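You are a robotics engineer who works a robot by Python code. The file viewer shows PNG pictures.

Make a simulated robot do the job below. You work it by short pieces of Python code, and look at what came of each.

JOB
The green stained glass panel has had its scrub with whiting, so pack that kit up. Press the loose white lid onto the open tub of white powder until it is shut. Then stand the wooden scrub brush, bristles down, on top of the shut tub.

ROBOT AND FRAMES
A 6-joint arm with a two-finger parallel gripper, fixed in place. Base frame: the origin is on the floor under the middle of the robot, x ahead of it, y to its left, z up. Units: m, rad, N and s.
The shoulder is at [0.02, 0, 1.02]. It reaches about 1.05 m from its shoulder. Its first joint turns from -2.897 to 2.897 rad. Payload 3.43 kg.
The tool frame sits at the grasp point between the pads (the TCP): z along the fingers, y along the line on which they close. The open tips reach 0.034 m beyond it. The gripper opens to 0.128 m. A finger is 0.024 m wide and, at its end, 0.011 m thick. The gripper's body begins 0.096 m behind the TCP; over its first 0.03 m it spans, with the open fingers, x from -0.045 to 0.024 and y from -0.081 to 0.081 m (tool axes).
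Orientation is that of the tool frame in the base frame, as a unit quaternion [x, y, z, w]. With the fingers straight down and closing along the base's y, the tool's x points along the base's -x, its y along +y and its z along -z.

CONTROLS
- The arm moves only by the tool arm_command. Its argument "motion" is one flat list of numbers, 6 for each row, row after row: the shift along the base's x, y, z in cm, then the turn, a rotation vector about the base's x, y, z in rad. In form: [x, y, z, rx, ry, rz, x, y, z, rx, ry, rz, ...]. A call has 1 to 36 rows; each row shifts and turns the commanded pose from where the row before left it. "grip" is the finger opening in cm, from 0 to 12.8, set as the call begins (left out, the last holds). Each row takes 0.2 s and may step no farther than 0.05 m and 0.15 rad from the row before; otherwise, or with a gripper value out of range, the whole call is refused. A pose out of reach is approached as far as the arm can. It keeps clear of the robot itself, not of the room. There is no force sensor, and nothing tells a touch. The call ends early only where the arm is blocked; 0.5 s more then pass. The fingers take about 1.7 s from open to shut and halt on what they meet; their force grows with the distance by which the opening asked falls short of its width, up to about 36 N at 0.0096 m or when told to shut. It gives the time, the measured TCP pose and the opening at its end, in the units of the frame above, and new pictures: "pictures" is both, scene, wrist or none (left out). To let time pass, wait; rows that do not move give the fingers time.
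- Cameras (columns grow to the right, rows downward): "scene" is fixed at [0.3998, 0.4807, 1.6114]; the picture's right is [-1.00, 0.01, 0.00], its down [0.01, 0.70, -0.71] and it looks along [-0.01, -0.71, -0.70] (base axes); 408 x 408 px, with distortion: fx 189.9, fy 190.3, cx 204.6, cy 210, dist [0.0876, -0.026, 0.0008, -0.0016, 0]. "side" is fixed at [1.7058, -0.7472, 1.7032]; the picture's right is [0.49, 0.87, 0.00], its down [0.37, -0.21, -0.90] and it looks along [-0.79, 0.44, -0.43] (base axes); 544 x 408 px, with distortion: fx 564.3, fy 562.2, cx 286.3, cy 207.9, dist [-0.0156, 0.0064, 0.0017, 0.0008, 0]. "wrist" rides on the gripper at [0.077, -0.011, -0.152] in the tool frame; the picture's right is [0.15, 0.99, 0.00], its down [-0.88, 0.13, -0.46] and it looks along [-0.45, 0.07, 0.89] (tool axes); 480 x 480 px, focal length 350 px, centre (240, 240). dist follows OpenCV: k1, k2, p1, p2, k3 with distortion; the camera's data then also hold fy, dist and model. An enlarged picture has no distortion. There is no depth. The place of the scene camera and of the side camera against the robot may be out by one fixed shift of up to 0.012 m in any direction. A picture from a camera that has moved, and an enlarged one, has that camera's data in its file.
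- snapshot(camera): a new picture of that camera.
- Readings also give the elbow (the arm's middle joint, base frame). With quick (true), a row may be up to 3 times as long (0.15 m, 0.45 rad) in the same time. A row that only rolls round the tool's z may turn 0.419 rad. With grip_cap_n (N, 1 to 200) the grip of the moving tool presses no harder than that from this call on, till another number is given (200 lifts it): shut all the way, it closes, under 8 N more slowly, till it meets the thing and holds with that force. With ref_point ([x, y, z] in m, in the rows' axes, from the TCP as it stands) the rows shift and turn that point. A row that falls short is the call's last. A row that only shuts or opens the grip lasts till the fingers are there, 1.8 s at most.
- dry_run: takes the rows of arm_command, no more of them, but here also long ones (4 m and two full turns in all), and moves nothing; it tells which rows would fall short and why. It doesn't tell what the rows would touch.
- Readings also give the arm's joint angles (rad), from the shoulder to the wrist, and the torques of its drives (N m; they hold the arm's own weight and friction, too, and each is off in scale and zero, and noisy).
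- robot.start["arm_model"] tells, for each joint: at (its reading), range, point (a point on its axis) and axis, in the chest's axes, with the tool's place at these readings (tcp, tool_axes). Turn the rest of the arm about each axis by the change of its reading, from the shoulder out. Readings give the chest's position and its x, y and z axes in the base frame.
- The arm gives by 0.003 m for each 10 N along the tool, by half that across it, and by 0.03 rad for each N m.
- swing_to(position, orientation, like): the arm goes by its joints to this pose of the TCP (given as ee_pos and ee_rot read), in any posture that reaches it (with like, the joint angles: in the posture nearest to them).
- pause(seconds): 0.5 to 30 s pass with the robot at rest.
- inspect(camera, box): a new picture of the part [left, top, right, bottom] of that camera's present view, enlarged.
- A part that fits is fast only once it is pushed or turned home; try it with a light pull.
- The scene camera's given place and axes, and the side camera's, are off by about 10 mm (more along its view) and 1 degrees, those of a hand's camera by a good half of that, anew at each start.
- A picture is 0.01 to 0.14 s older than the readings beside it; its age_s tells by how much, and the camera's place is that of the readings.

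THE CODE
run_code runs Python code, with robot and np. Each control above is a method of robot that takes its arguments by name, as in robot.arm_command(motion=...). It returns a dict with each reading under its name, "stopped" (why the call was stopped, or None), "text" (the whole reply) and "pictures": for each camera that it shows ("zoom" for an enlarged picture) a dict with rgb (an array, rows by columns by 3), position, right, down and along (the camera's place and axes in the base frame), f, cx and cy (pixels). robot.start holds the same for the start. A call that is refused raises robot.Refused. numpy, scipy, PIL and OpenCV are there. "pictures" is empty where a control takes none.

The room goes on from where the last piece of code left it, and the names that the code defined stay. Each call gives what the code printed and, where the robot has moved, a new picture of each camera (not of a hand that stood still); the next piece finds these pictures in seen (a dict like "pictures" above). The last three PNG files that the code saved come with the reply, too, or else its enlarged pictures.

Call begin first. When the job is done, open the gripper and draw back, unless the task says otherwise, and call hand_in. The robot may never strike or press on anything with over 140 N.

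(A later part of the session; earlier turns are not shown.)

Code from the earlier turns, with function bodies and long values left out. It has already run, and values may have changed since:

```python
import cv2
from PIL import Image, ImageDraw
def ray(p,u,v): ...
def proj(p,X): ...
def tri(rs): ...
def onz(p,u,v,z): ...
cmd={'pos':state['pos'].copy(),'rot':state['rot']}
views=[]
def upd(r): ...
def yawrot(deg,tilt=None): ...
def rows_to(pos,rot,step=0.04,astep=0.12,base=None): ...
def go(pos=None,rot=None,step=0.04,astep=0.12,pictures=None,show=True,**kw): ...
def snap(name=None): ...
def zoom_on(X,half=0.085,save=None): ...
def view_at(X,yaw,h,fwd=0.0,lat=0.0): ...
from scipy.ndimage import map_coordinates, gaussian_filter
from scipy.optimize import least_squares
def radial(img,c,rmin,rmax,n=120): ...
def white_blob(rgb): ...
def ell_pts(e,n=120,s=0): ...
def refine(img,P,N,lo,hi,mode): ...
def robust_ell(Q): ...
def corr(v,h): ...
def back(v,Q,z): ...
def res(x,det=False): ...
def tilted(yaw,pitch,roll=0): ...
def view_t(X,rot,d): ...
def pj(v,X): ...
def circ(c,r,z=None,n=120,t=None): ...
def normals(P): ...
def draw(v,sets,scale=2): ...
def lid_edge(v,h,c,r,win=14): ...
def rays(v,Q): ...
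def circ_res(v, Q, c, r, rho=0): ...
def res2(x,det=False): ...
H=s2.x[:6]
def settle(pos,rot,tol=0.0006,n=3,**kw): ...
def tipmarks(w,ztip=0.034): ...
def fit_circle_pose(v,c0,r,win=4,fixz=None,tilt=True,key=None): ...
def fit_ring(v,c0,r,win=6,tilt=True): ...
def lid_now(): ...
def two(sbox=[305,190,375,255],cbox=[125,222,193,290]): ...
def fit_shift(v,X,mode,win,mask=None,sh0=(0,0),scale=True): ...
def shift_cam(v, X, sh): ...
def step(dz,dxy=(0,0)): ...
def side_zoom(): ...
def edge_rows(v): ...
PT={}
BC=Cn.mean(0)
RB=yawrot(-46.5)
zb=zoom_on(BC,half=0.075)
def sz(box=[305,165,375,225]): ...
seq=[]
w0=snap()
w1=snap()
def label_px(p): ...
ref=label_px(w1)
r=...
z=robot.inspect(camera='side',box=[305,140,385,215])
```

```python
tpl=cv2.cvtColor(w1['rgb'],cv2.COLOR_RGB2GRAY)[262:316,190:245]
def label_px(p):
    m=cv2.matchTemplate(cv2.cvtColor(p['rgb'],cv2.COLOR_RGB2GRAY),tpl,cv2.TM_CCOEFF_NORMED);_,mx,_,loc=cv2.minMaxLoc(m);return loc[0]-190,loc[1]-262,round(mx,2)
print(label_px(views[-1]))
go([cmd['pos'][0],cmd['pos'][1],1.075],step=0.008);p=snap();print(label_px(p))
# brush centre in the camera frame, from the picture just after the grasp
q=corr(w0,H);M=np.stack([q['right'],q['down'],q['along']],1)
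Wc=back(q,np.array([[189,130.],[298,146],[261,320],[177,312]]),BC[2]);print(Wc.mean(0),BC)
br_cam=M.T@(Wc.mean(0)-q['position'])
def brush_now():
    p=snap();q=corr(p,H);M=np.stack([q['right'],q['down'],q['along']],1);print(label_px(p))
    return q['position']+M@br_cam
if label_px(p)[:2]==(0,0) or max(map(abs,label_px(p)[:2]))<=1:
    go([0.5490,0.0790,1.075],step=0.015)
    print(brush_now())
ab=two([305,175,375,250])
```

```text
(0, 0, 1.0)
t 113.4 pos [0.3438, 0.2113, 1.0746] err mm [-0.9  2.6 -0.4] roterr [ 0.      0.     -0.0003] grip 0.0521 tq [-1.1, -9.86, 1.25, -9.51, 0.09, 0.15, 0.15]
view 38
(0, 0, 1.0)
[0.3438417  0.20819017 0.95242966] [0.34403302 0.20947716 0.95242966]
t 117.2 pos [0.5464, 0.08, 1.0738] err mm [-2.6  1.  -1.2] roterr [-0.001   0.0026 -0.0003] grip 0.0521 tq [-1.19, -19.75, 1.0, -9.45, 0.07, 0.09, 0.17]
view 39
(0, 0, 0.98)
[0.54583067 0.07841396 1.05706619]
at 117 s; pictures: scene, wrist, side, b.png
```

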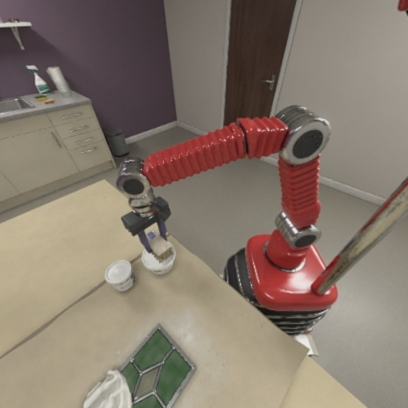

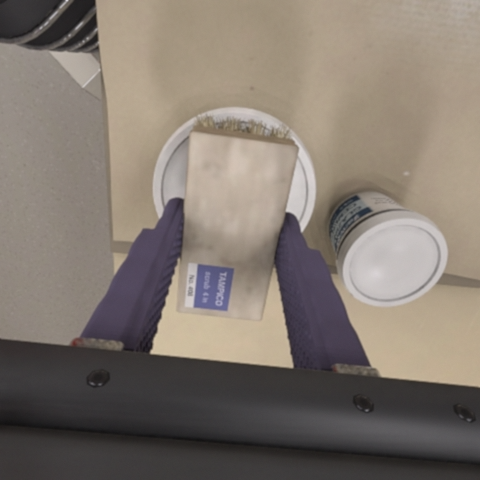

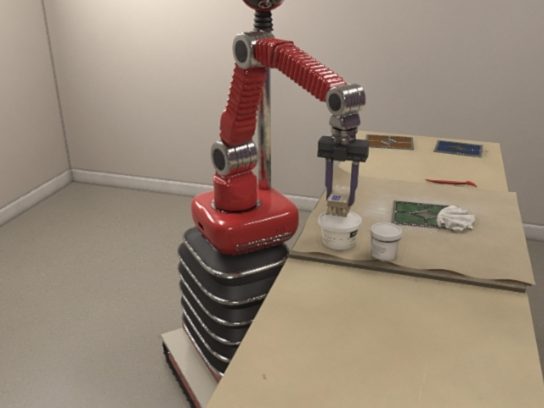

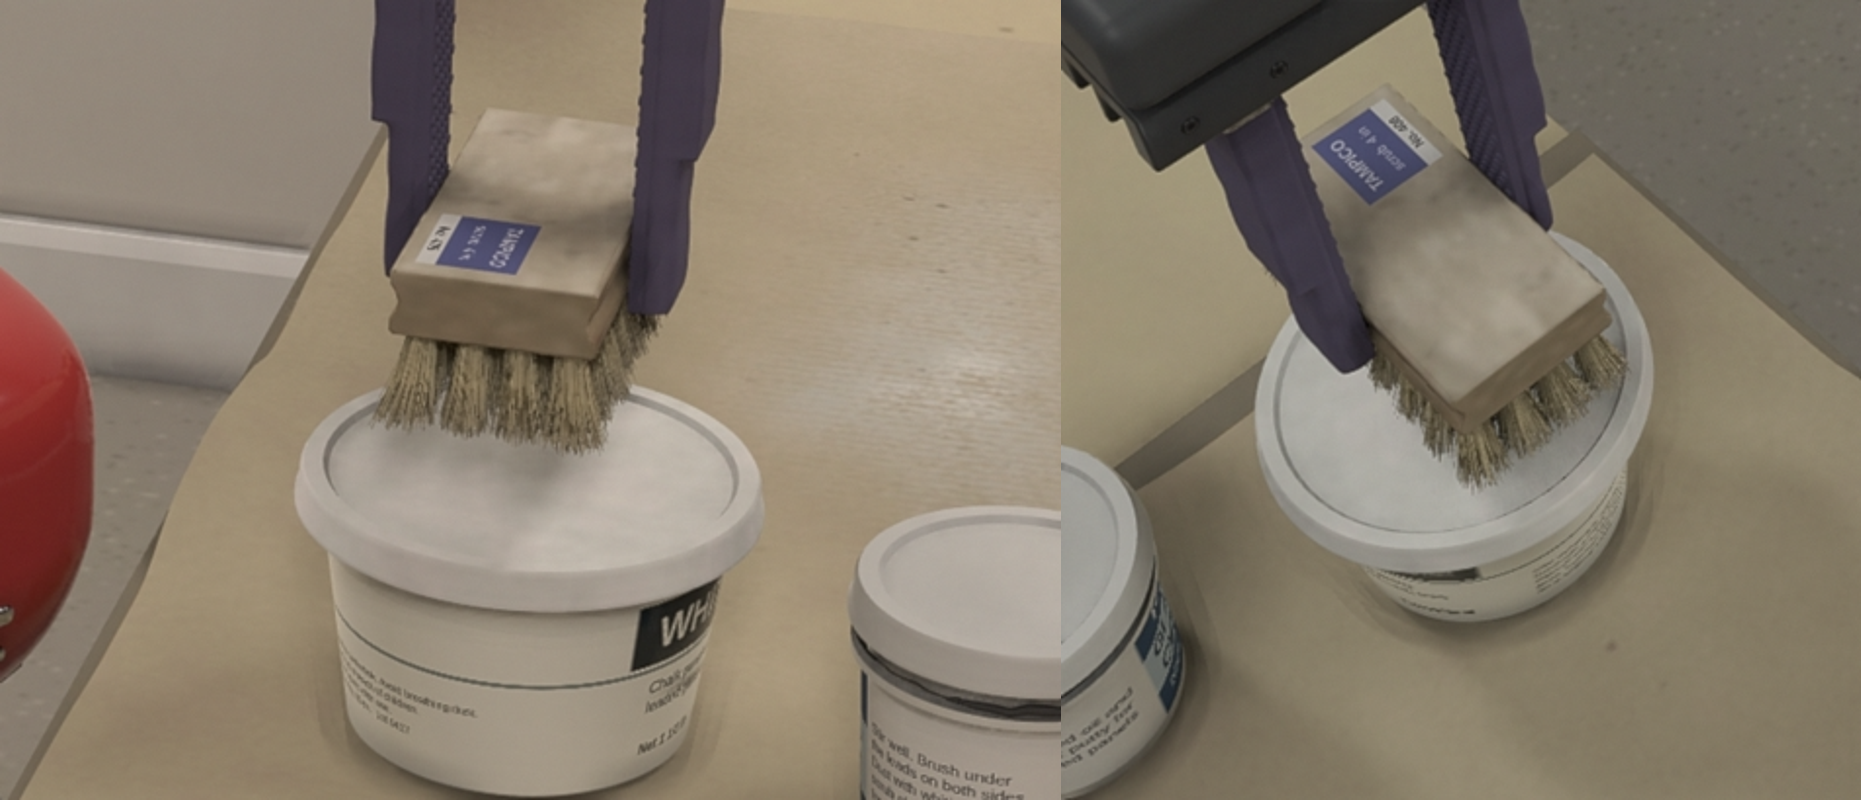

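```python
zl=zoom_on([0.549,0.079,0.987],half=0.08);vc=corr(zl,H)
P=pj(vc,circ([0.5495,0.079,0.977],0.0612,n=240));N=normals(P);g=gaussian_filter(zl['rgb'][...,2].astype(float),1.0)
m=P[:,1]<255
Q=refine(g,P[m],N[m],-9,9,'fall')
sx=least_squares(lambda x:circ_res(vc,Q,np.r_[x[:2],0.977],x[2])*1000,[0.5495,0.079,0.0612],loss='soft_l1',f_scale=0.2,x_scale=0.001)
print(sx.x,np.median(abs(sx.fun)))
Image.fromarray(draw(zl,[(Q,'red'),(pj(vc,circ([*sx.x[:2],0.977],sx.x[2])),'blue')])).save('a.png')
LC=(sx.x[:2]+np.array([0.5497,0.0795]))/2
b_=brush_now();d=LC-b_[:2];print(LC,d)
go([cmd['pos'][0]+d[0],cmd['pos'][1]+d[1],1.052],step=0.008);b_=brush_now();print(b_)
for i in range(8):
    r=step(-0.002)
    if r['joint torques'][3]>-7.9 or r['joint torques'][1]>-17.3:print('touch');break
print(brush_now())
ab=two([305,180,375,255])
```

```text
view 40
[0.54828264 0.07836364 0.06050013] 0.054570050272359644
view 41
(0, 0, 0.98)
[0.54899132 0.07893182] [0.00316065 0.00051786]
t 118.3 pos [0.5507, 0.0824, 1.0532] err mm [-1.5  2.9  1.2] roterr [ 0.      0.     -0.0003] grip 0.0521 tq [-0.72, -19.98, 1.07, -9.27, 0.13, 0.13, 0.12]
view 42
(0, 0, 0.98)
[0.55147177 0.08011514 1.03546127]
cmd z 1.0500 pos [0.5511, 0.0831, 1.0509] dz 0.9 tq [-0.93, -19.35, 1.38, -9.35, 0.04, 0.04, 0.16] g 0.0521
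cmd z 1.0480 pos [0.5511, 0.0835, 1.048] dz 0.0 tq [-0.53, -19.44, 1.06, -9.74, 0.15, 0.13, 0.1] g 0.0521
cmd z 1.0460 pos [0.5527, 0.0827, 1.0452] dz -0.8 tq [-0.77, -19.67, 1.13, -9.16, 0.13, 0.03, 0.1] g 0.0521
cmd z 1.0440 pos [0.5514, 0.0832, 1.0441] dz 0.1 tq [-1.01, -19.07, 1.33, -9.55, 0.06, 0.17, 0.11] g 0.0521
cmd z 1.0420 pos [0.5516, 0.0824, 1.0427] dz 0.7 tq [-1.2, -18.6, 1.25, -9.24, 0.0, 0.22, 0.16] g 0.0521
cmd z 1.0400 pos [0.5512, 0.0824, 1.0428] dz 2.8 tq [-1.21, -15.7, 1.23, -6.29, 0.14, 0.13, 0.13] g 0.0521
touch
view 43
(0, 0, 0.98)
[0.55136256 0.0827377  1.02686494]
at 122 s; pictures: scene, wrist, side, a.png, b.png
```

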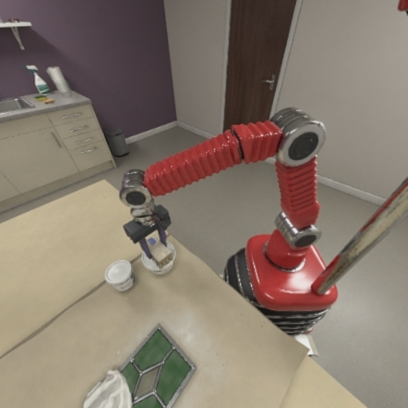

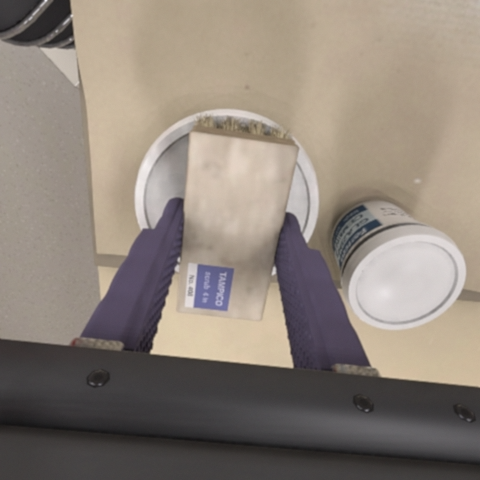

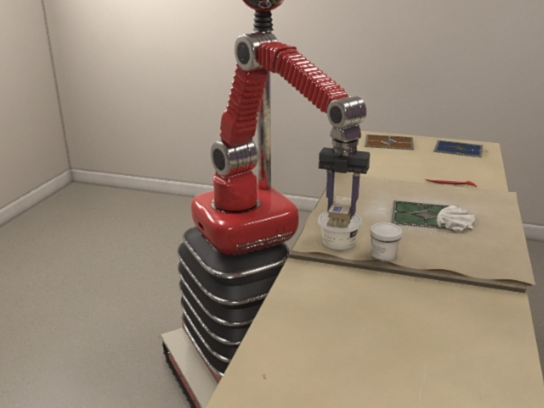

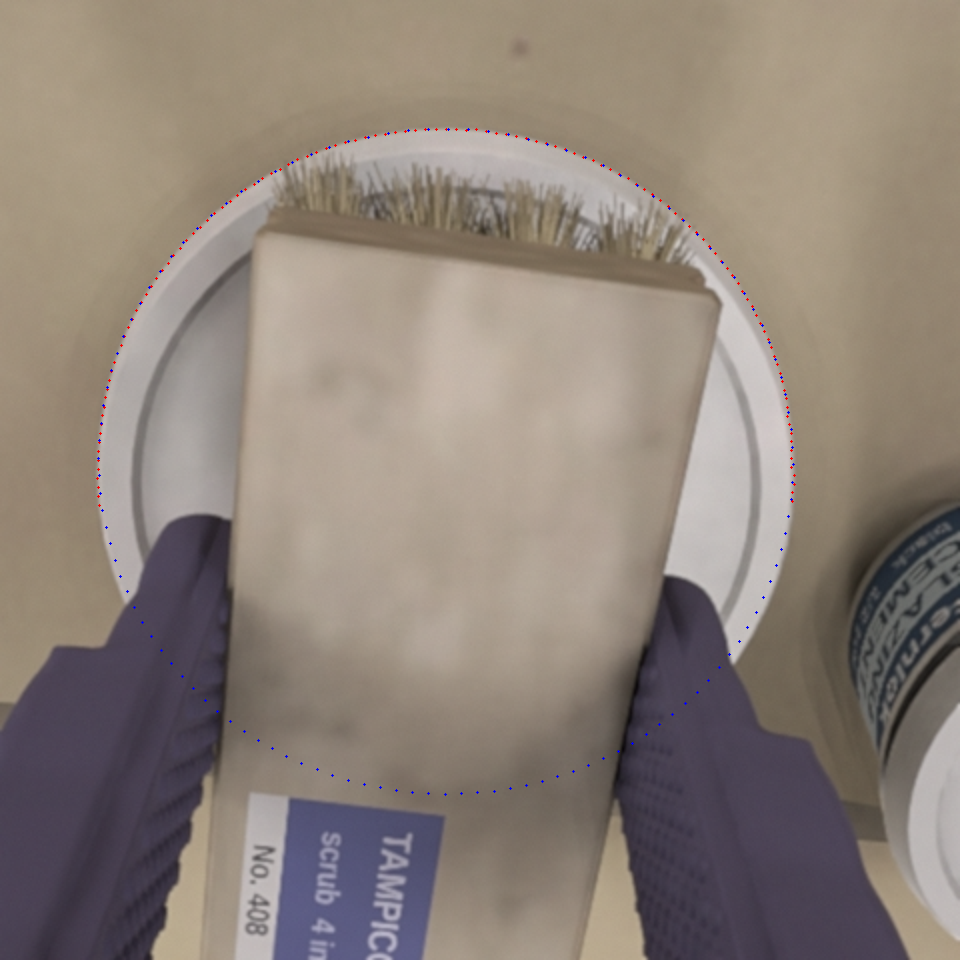

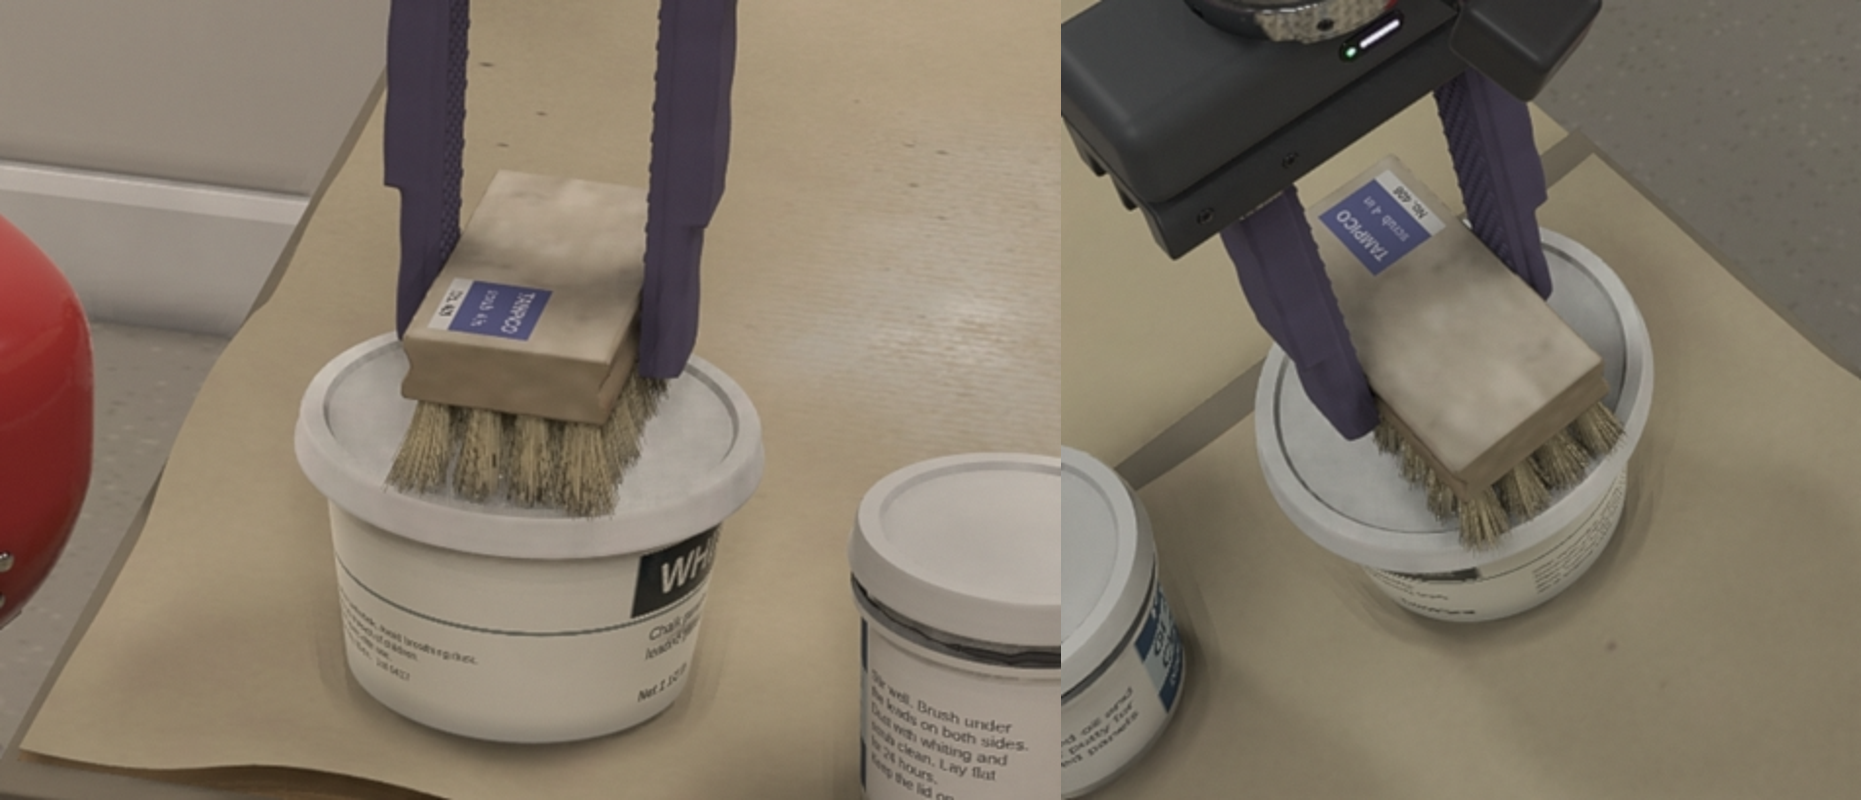

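```python
step(0.006)
step(0,(-0.0025,-0.0027));print(brush_now())
for i in range(6):
    r=step(-0.0015)
    if r['joint torques'][3]>-8.4 or r['joint torques'][1]>-17.8:print('touch');break
print(brush_now())
r=upd(robot.arm_command(motion=[0]*6*2,grip=8.5));print(r['grip_width'],r['joint torques'])
p=snap()
ab=two([305,180,375,255])
```

```text
cmd z 1.0460 pos [0.5506, 0.082, 1.0441] dz -1.9 tq [-0.92, -19.14, 1.17, -9.63, 0.05, 0.2, 0.16] g 0.0521
cmd z 1.0460 pos [0.5484, 0.0795, 1.046] dz 0.0 tq [-0.48, -19.02, 1.25, -9.77, 0.22, 0.18, 0.13] g 0.0521
view 44
(0, 0, 0.98)
[0.54960929 0.07828282 1.02865907]
cmd z 1.0445 pos [0.5489, 0.0786, 1.0437] dz -0.8 tq [-0.79, -19.78, 1.14, -9.57, 0.11, 0.01, 0.15] g 0.0521
cmd z 1.0430 pos [0.5486, 0.08, 1.0412] dz -1.8 tq [-0.71, -19.32, 1.28, -9.01, 0.15, 0.06, 0.12] g 0.0521
cmd z 1.0415 pos [0.5489, 0.08, 1.0412] dz -0.3 tq [-1.02, -16.94, 1.19, -7.41, 0.15, -0.14, 0.14] g 0.0521
touch
view 45
(0, 0, 0.98)
[0.54739046 0.07898975 1.02627707]
0.085 [-0.47, -19.21, 1.22, -9.08, 0.14, 0.13, 0.13]
view 46
at 126 s; pictures: scene, wrist, side, b.png
```

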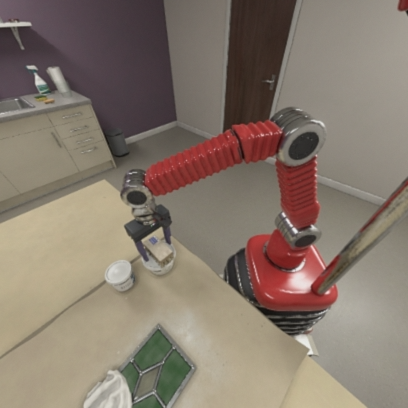

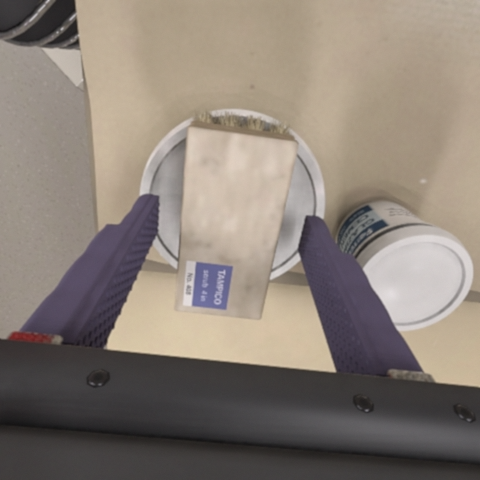

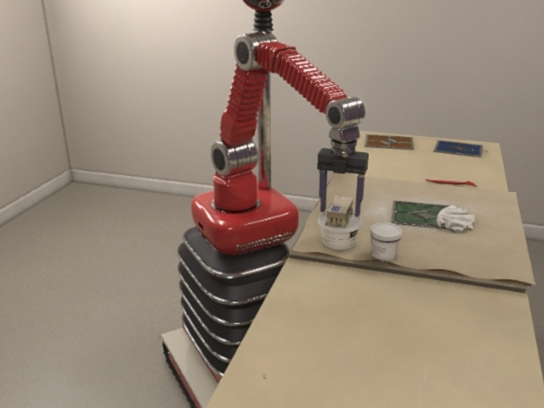

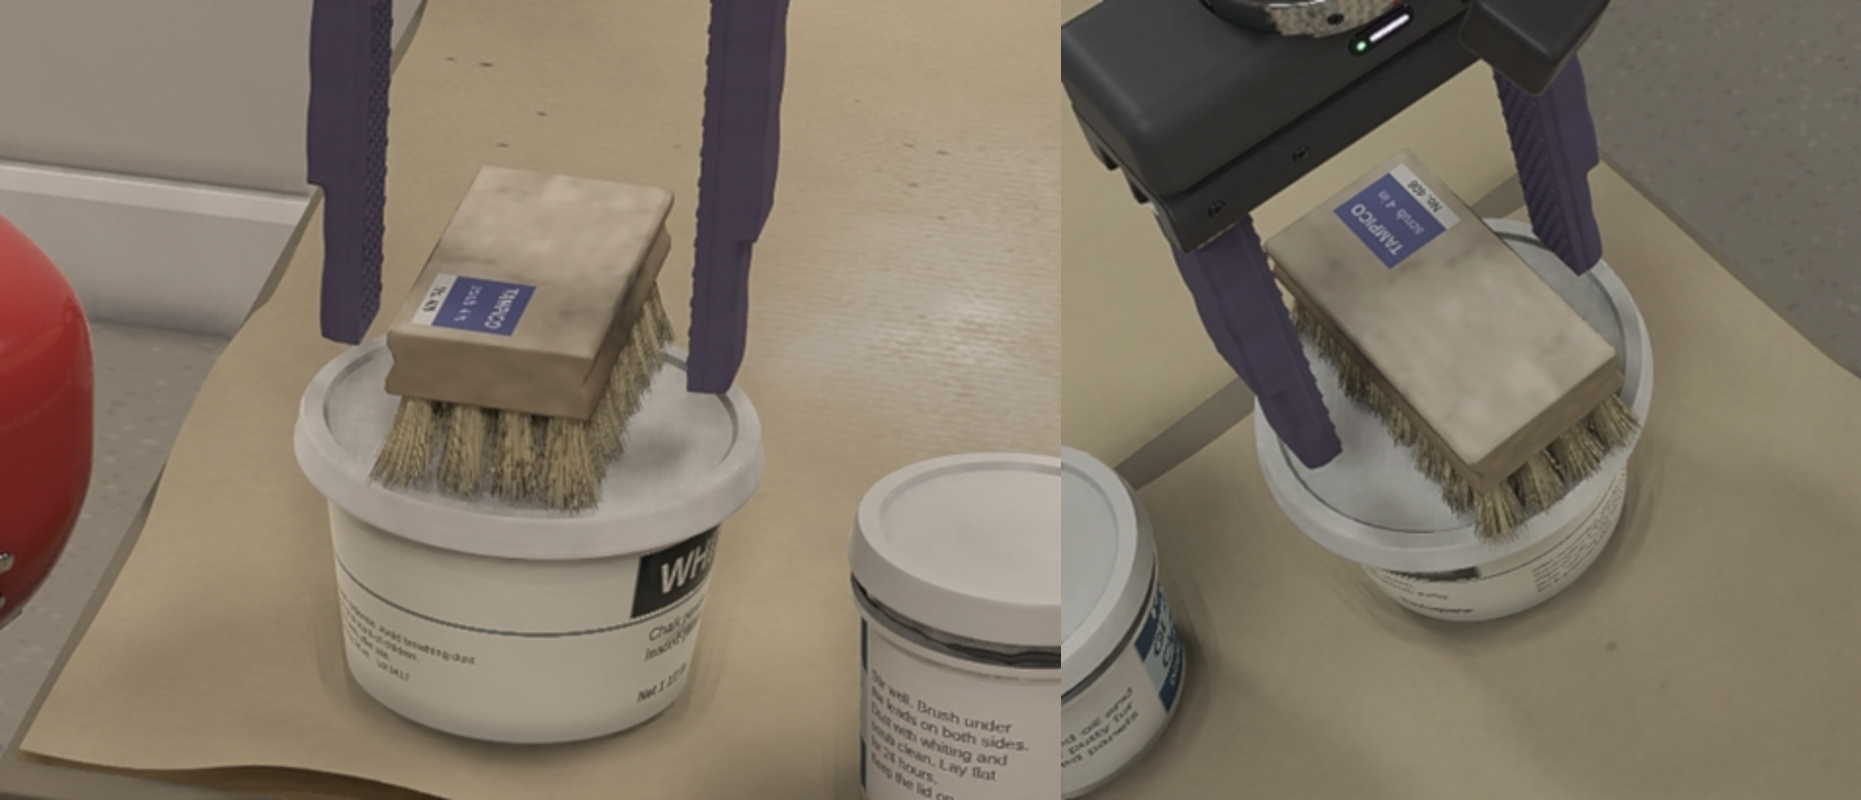

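```python
r=upd(robot.arm_command(motion=[0]*6,grip=12.8))
go(cmd['pos']+[0,0,0.05],step=0.012)
go([cmd['pos'][0],cmd['pos'][1],1.19],step=0.03)
zf=zoom_on([0.549,0.079,1.0],half=0.09)
go([0.42,-0.15,1.2],yawrot(0))
upd(robot.pause(seconds=3))
ab=two([305,180,375,255])
s1=robot.snapshot(camera='side')['pictures']['side']['rgb'];s0=robot.start['pictures']['side']['rgb']
crop=lambda a:np.array(Image.fromarray(a[120:320,280:544]).resize((792,600),Image.BICUBIC))
Image.fromarray(np.hstack([crop(s0),crop(s1)])).save('a.png')
Image.fromarray(zf['rgb']).save('c.png')
```

```text
t 128.4 pos [0.5484, 0.08, 1.09] err mm [-1.3  3.2 -1.5] roterr [ 0.      0.     -0.0003] grip 0.128 tq [-0.63, -18.21, 1.14, -9.27, 0.13, 0.17, 0.14]
t 129.5 pos [0.5491, 0.0797, 1.1879] err mm [-0.6  2.9 -2.1] roterr [ 0.      0.     -0.0003] grip 0.128 tq [-0.92, -18.25, 1.22, -9.1, 0.13, 0.05, 0.14]
view 47
t 131.4 pos [0.421, -0.146, 1.1988] err mm [ 1.   4.  -1.2] roterr [0.004 0.002 0.002] grip 0.128 tq [-0.93, -12.49, 0.94, -9.21, 0.04, 0.22, 0.1]
at 134 s; pictures: scene, wrist, side, b.png, a.png, c.png
```

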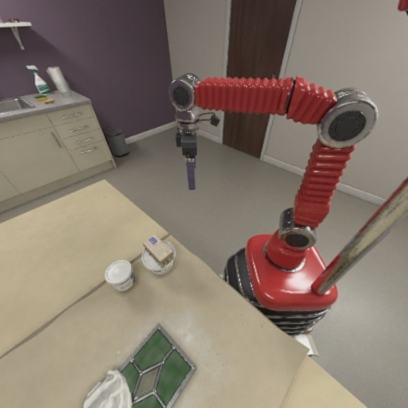

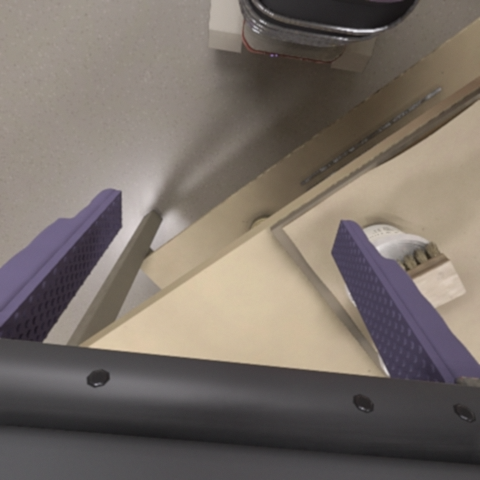

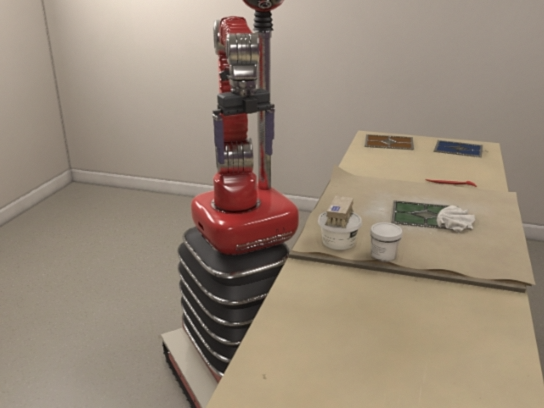

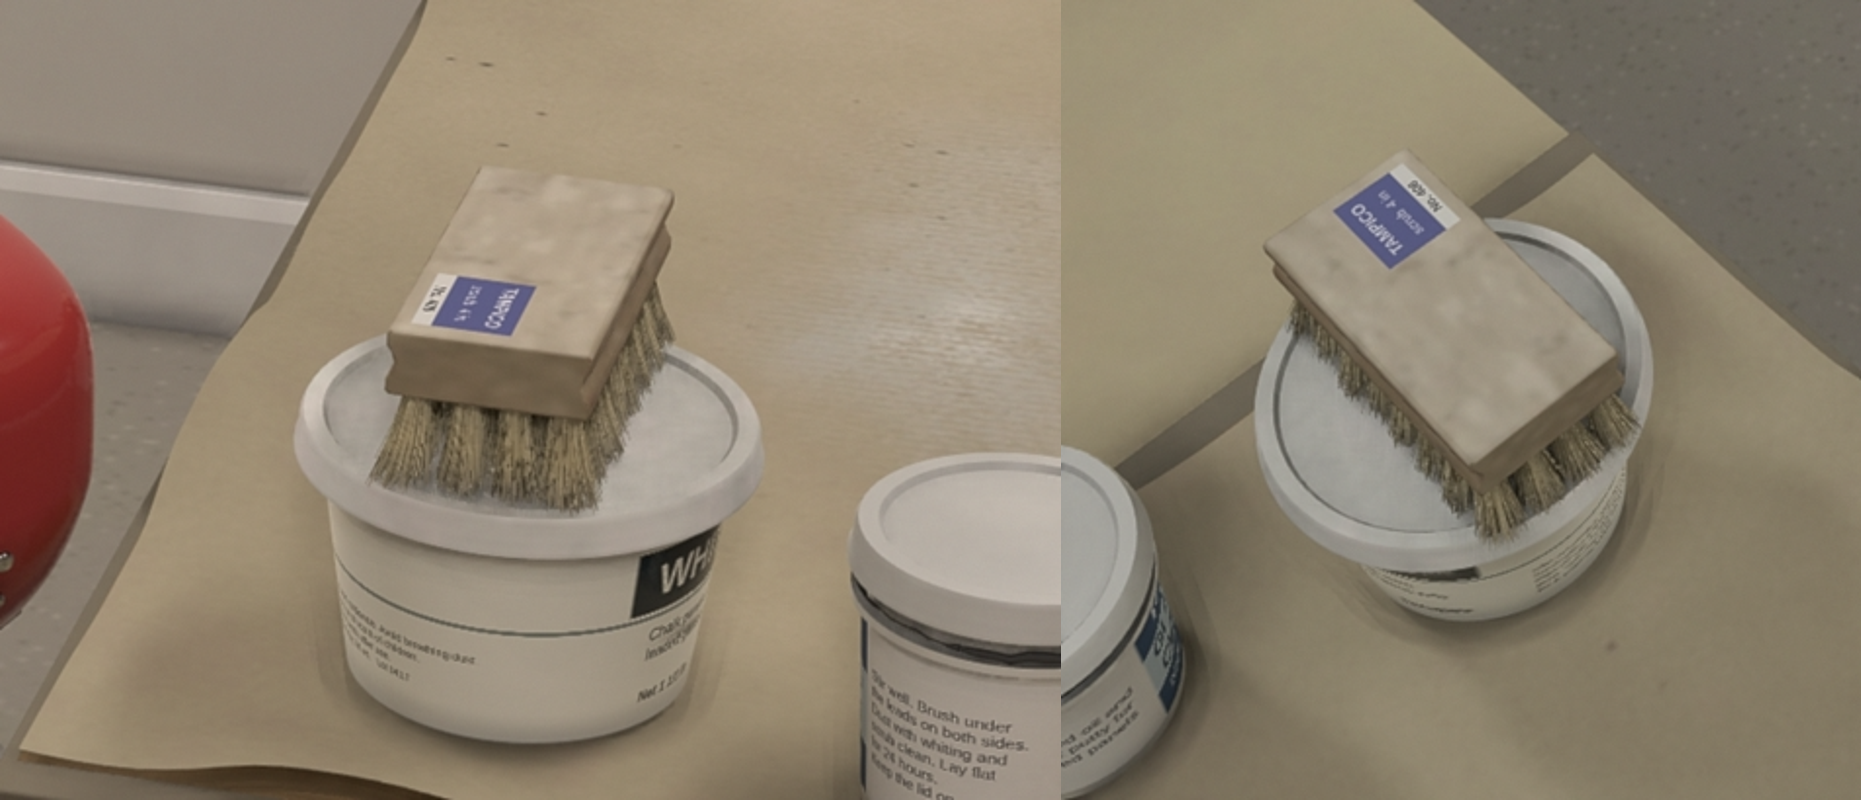

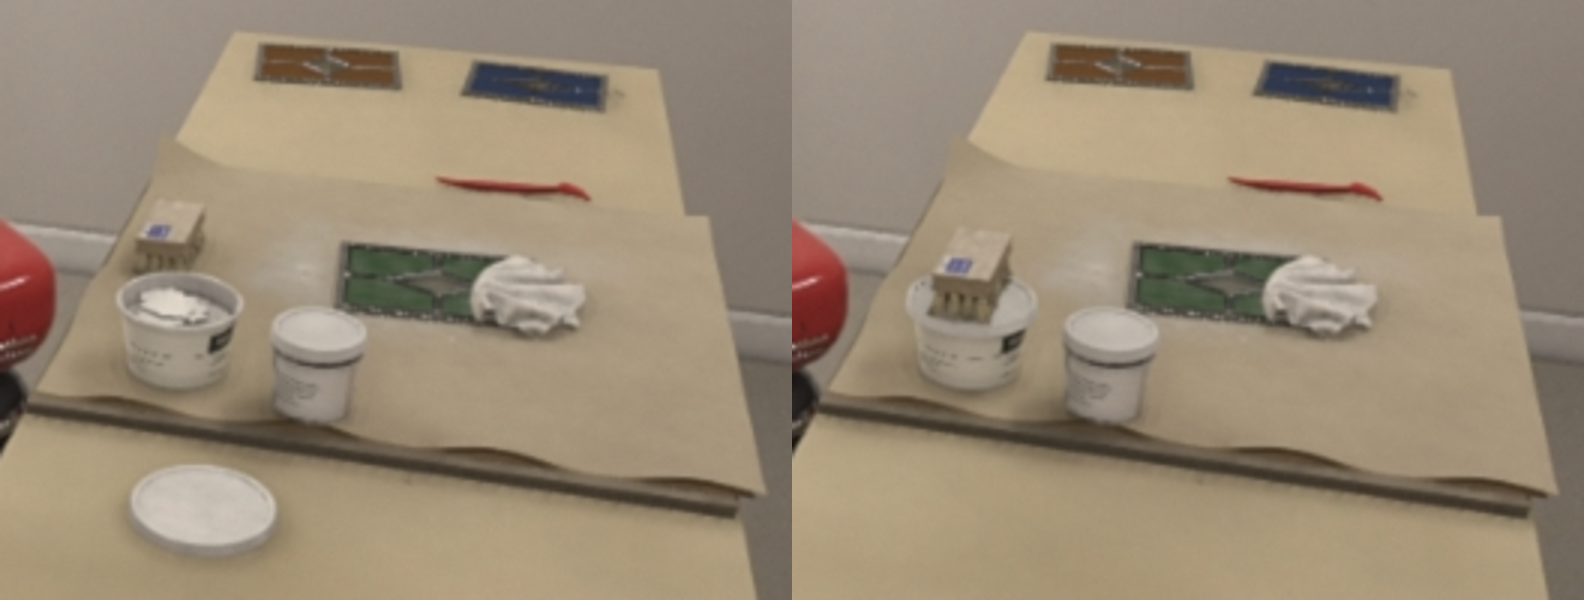

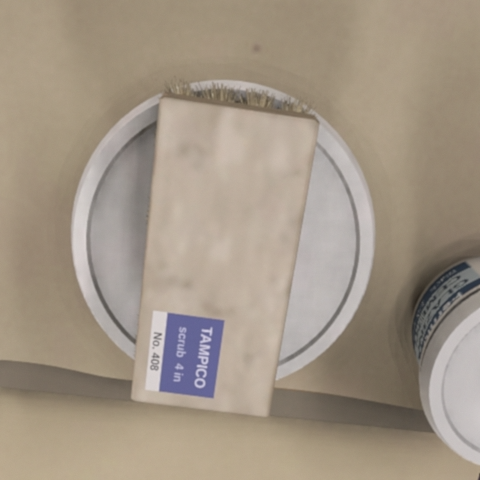

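Request:
hand_in()

```text
Handed in.
```

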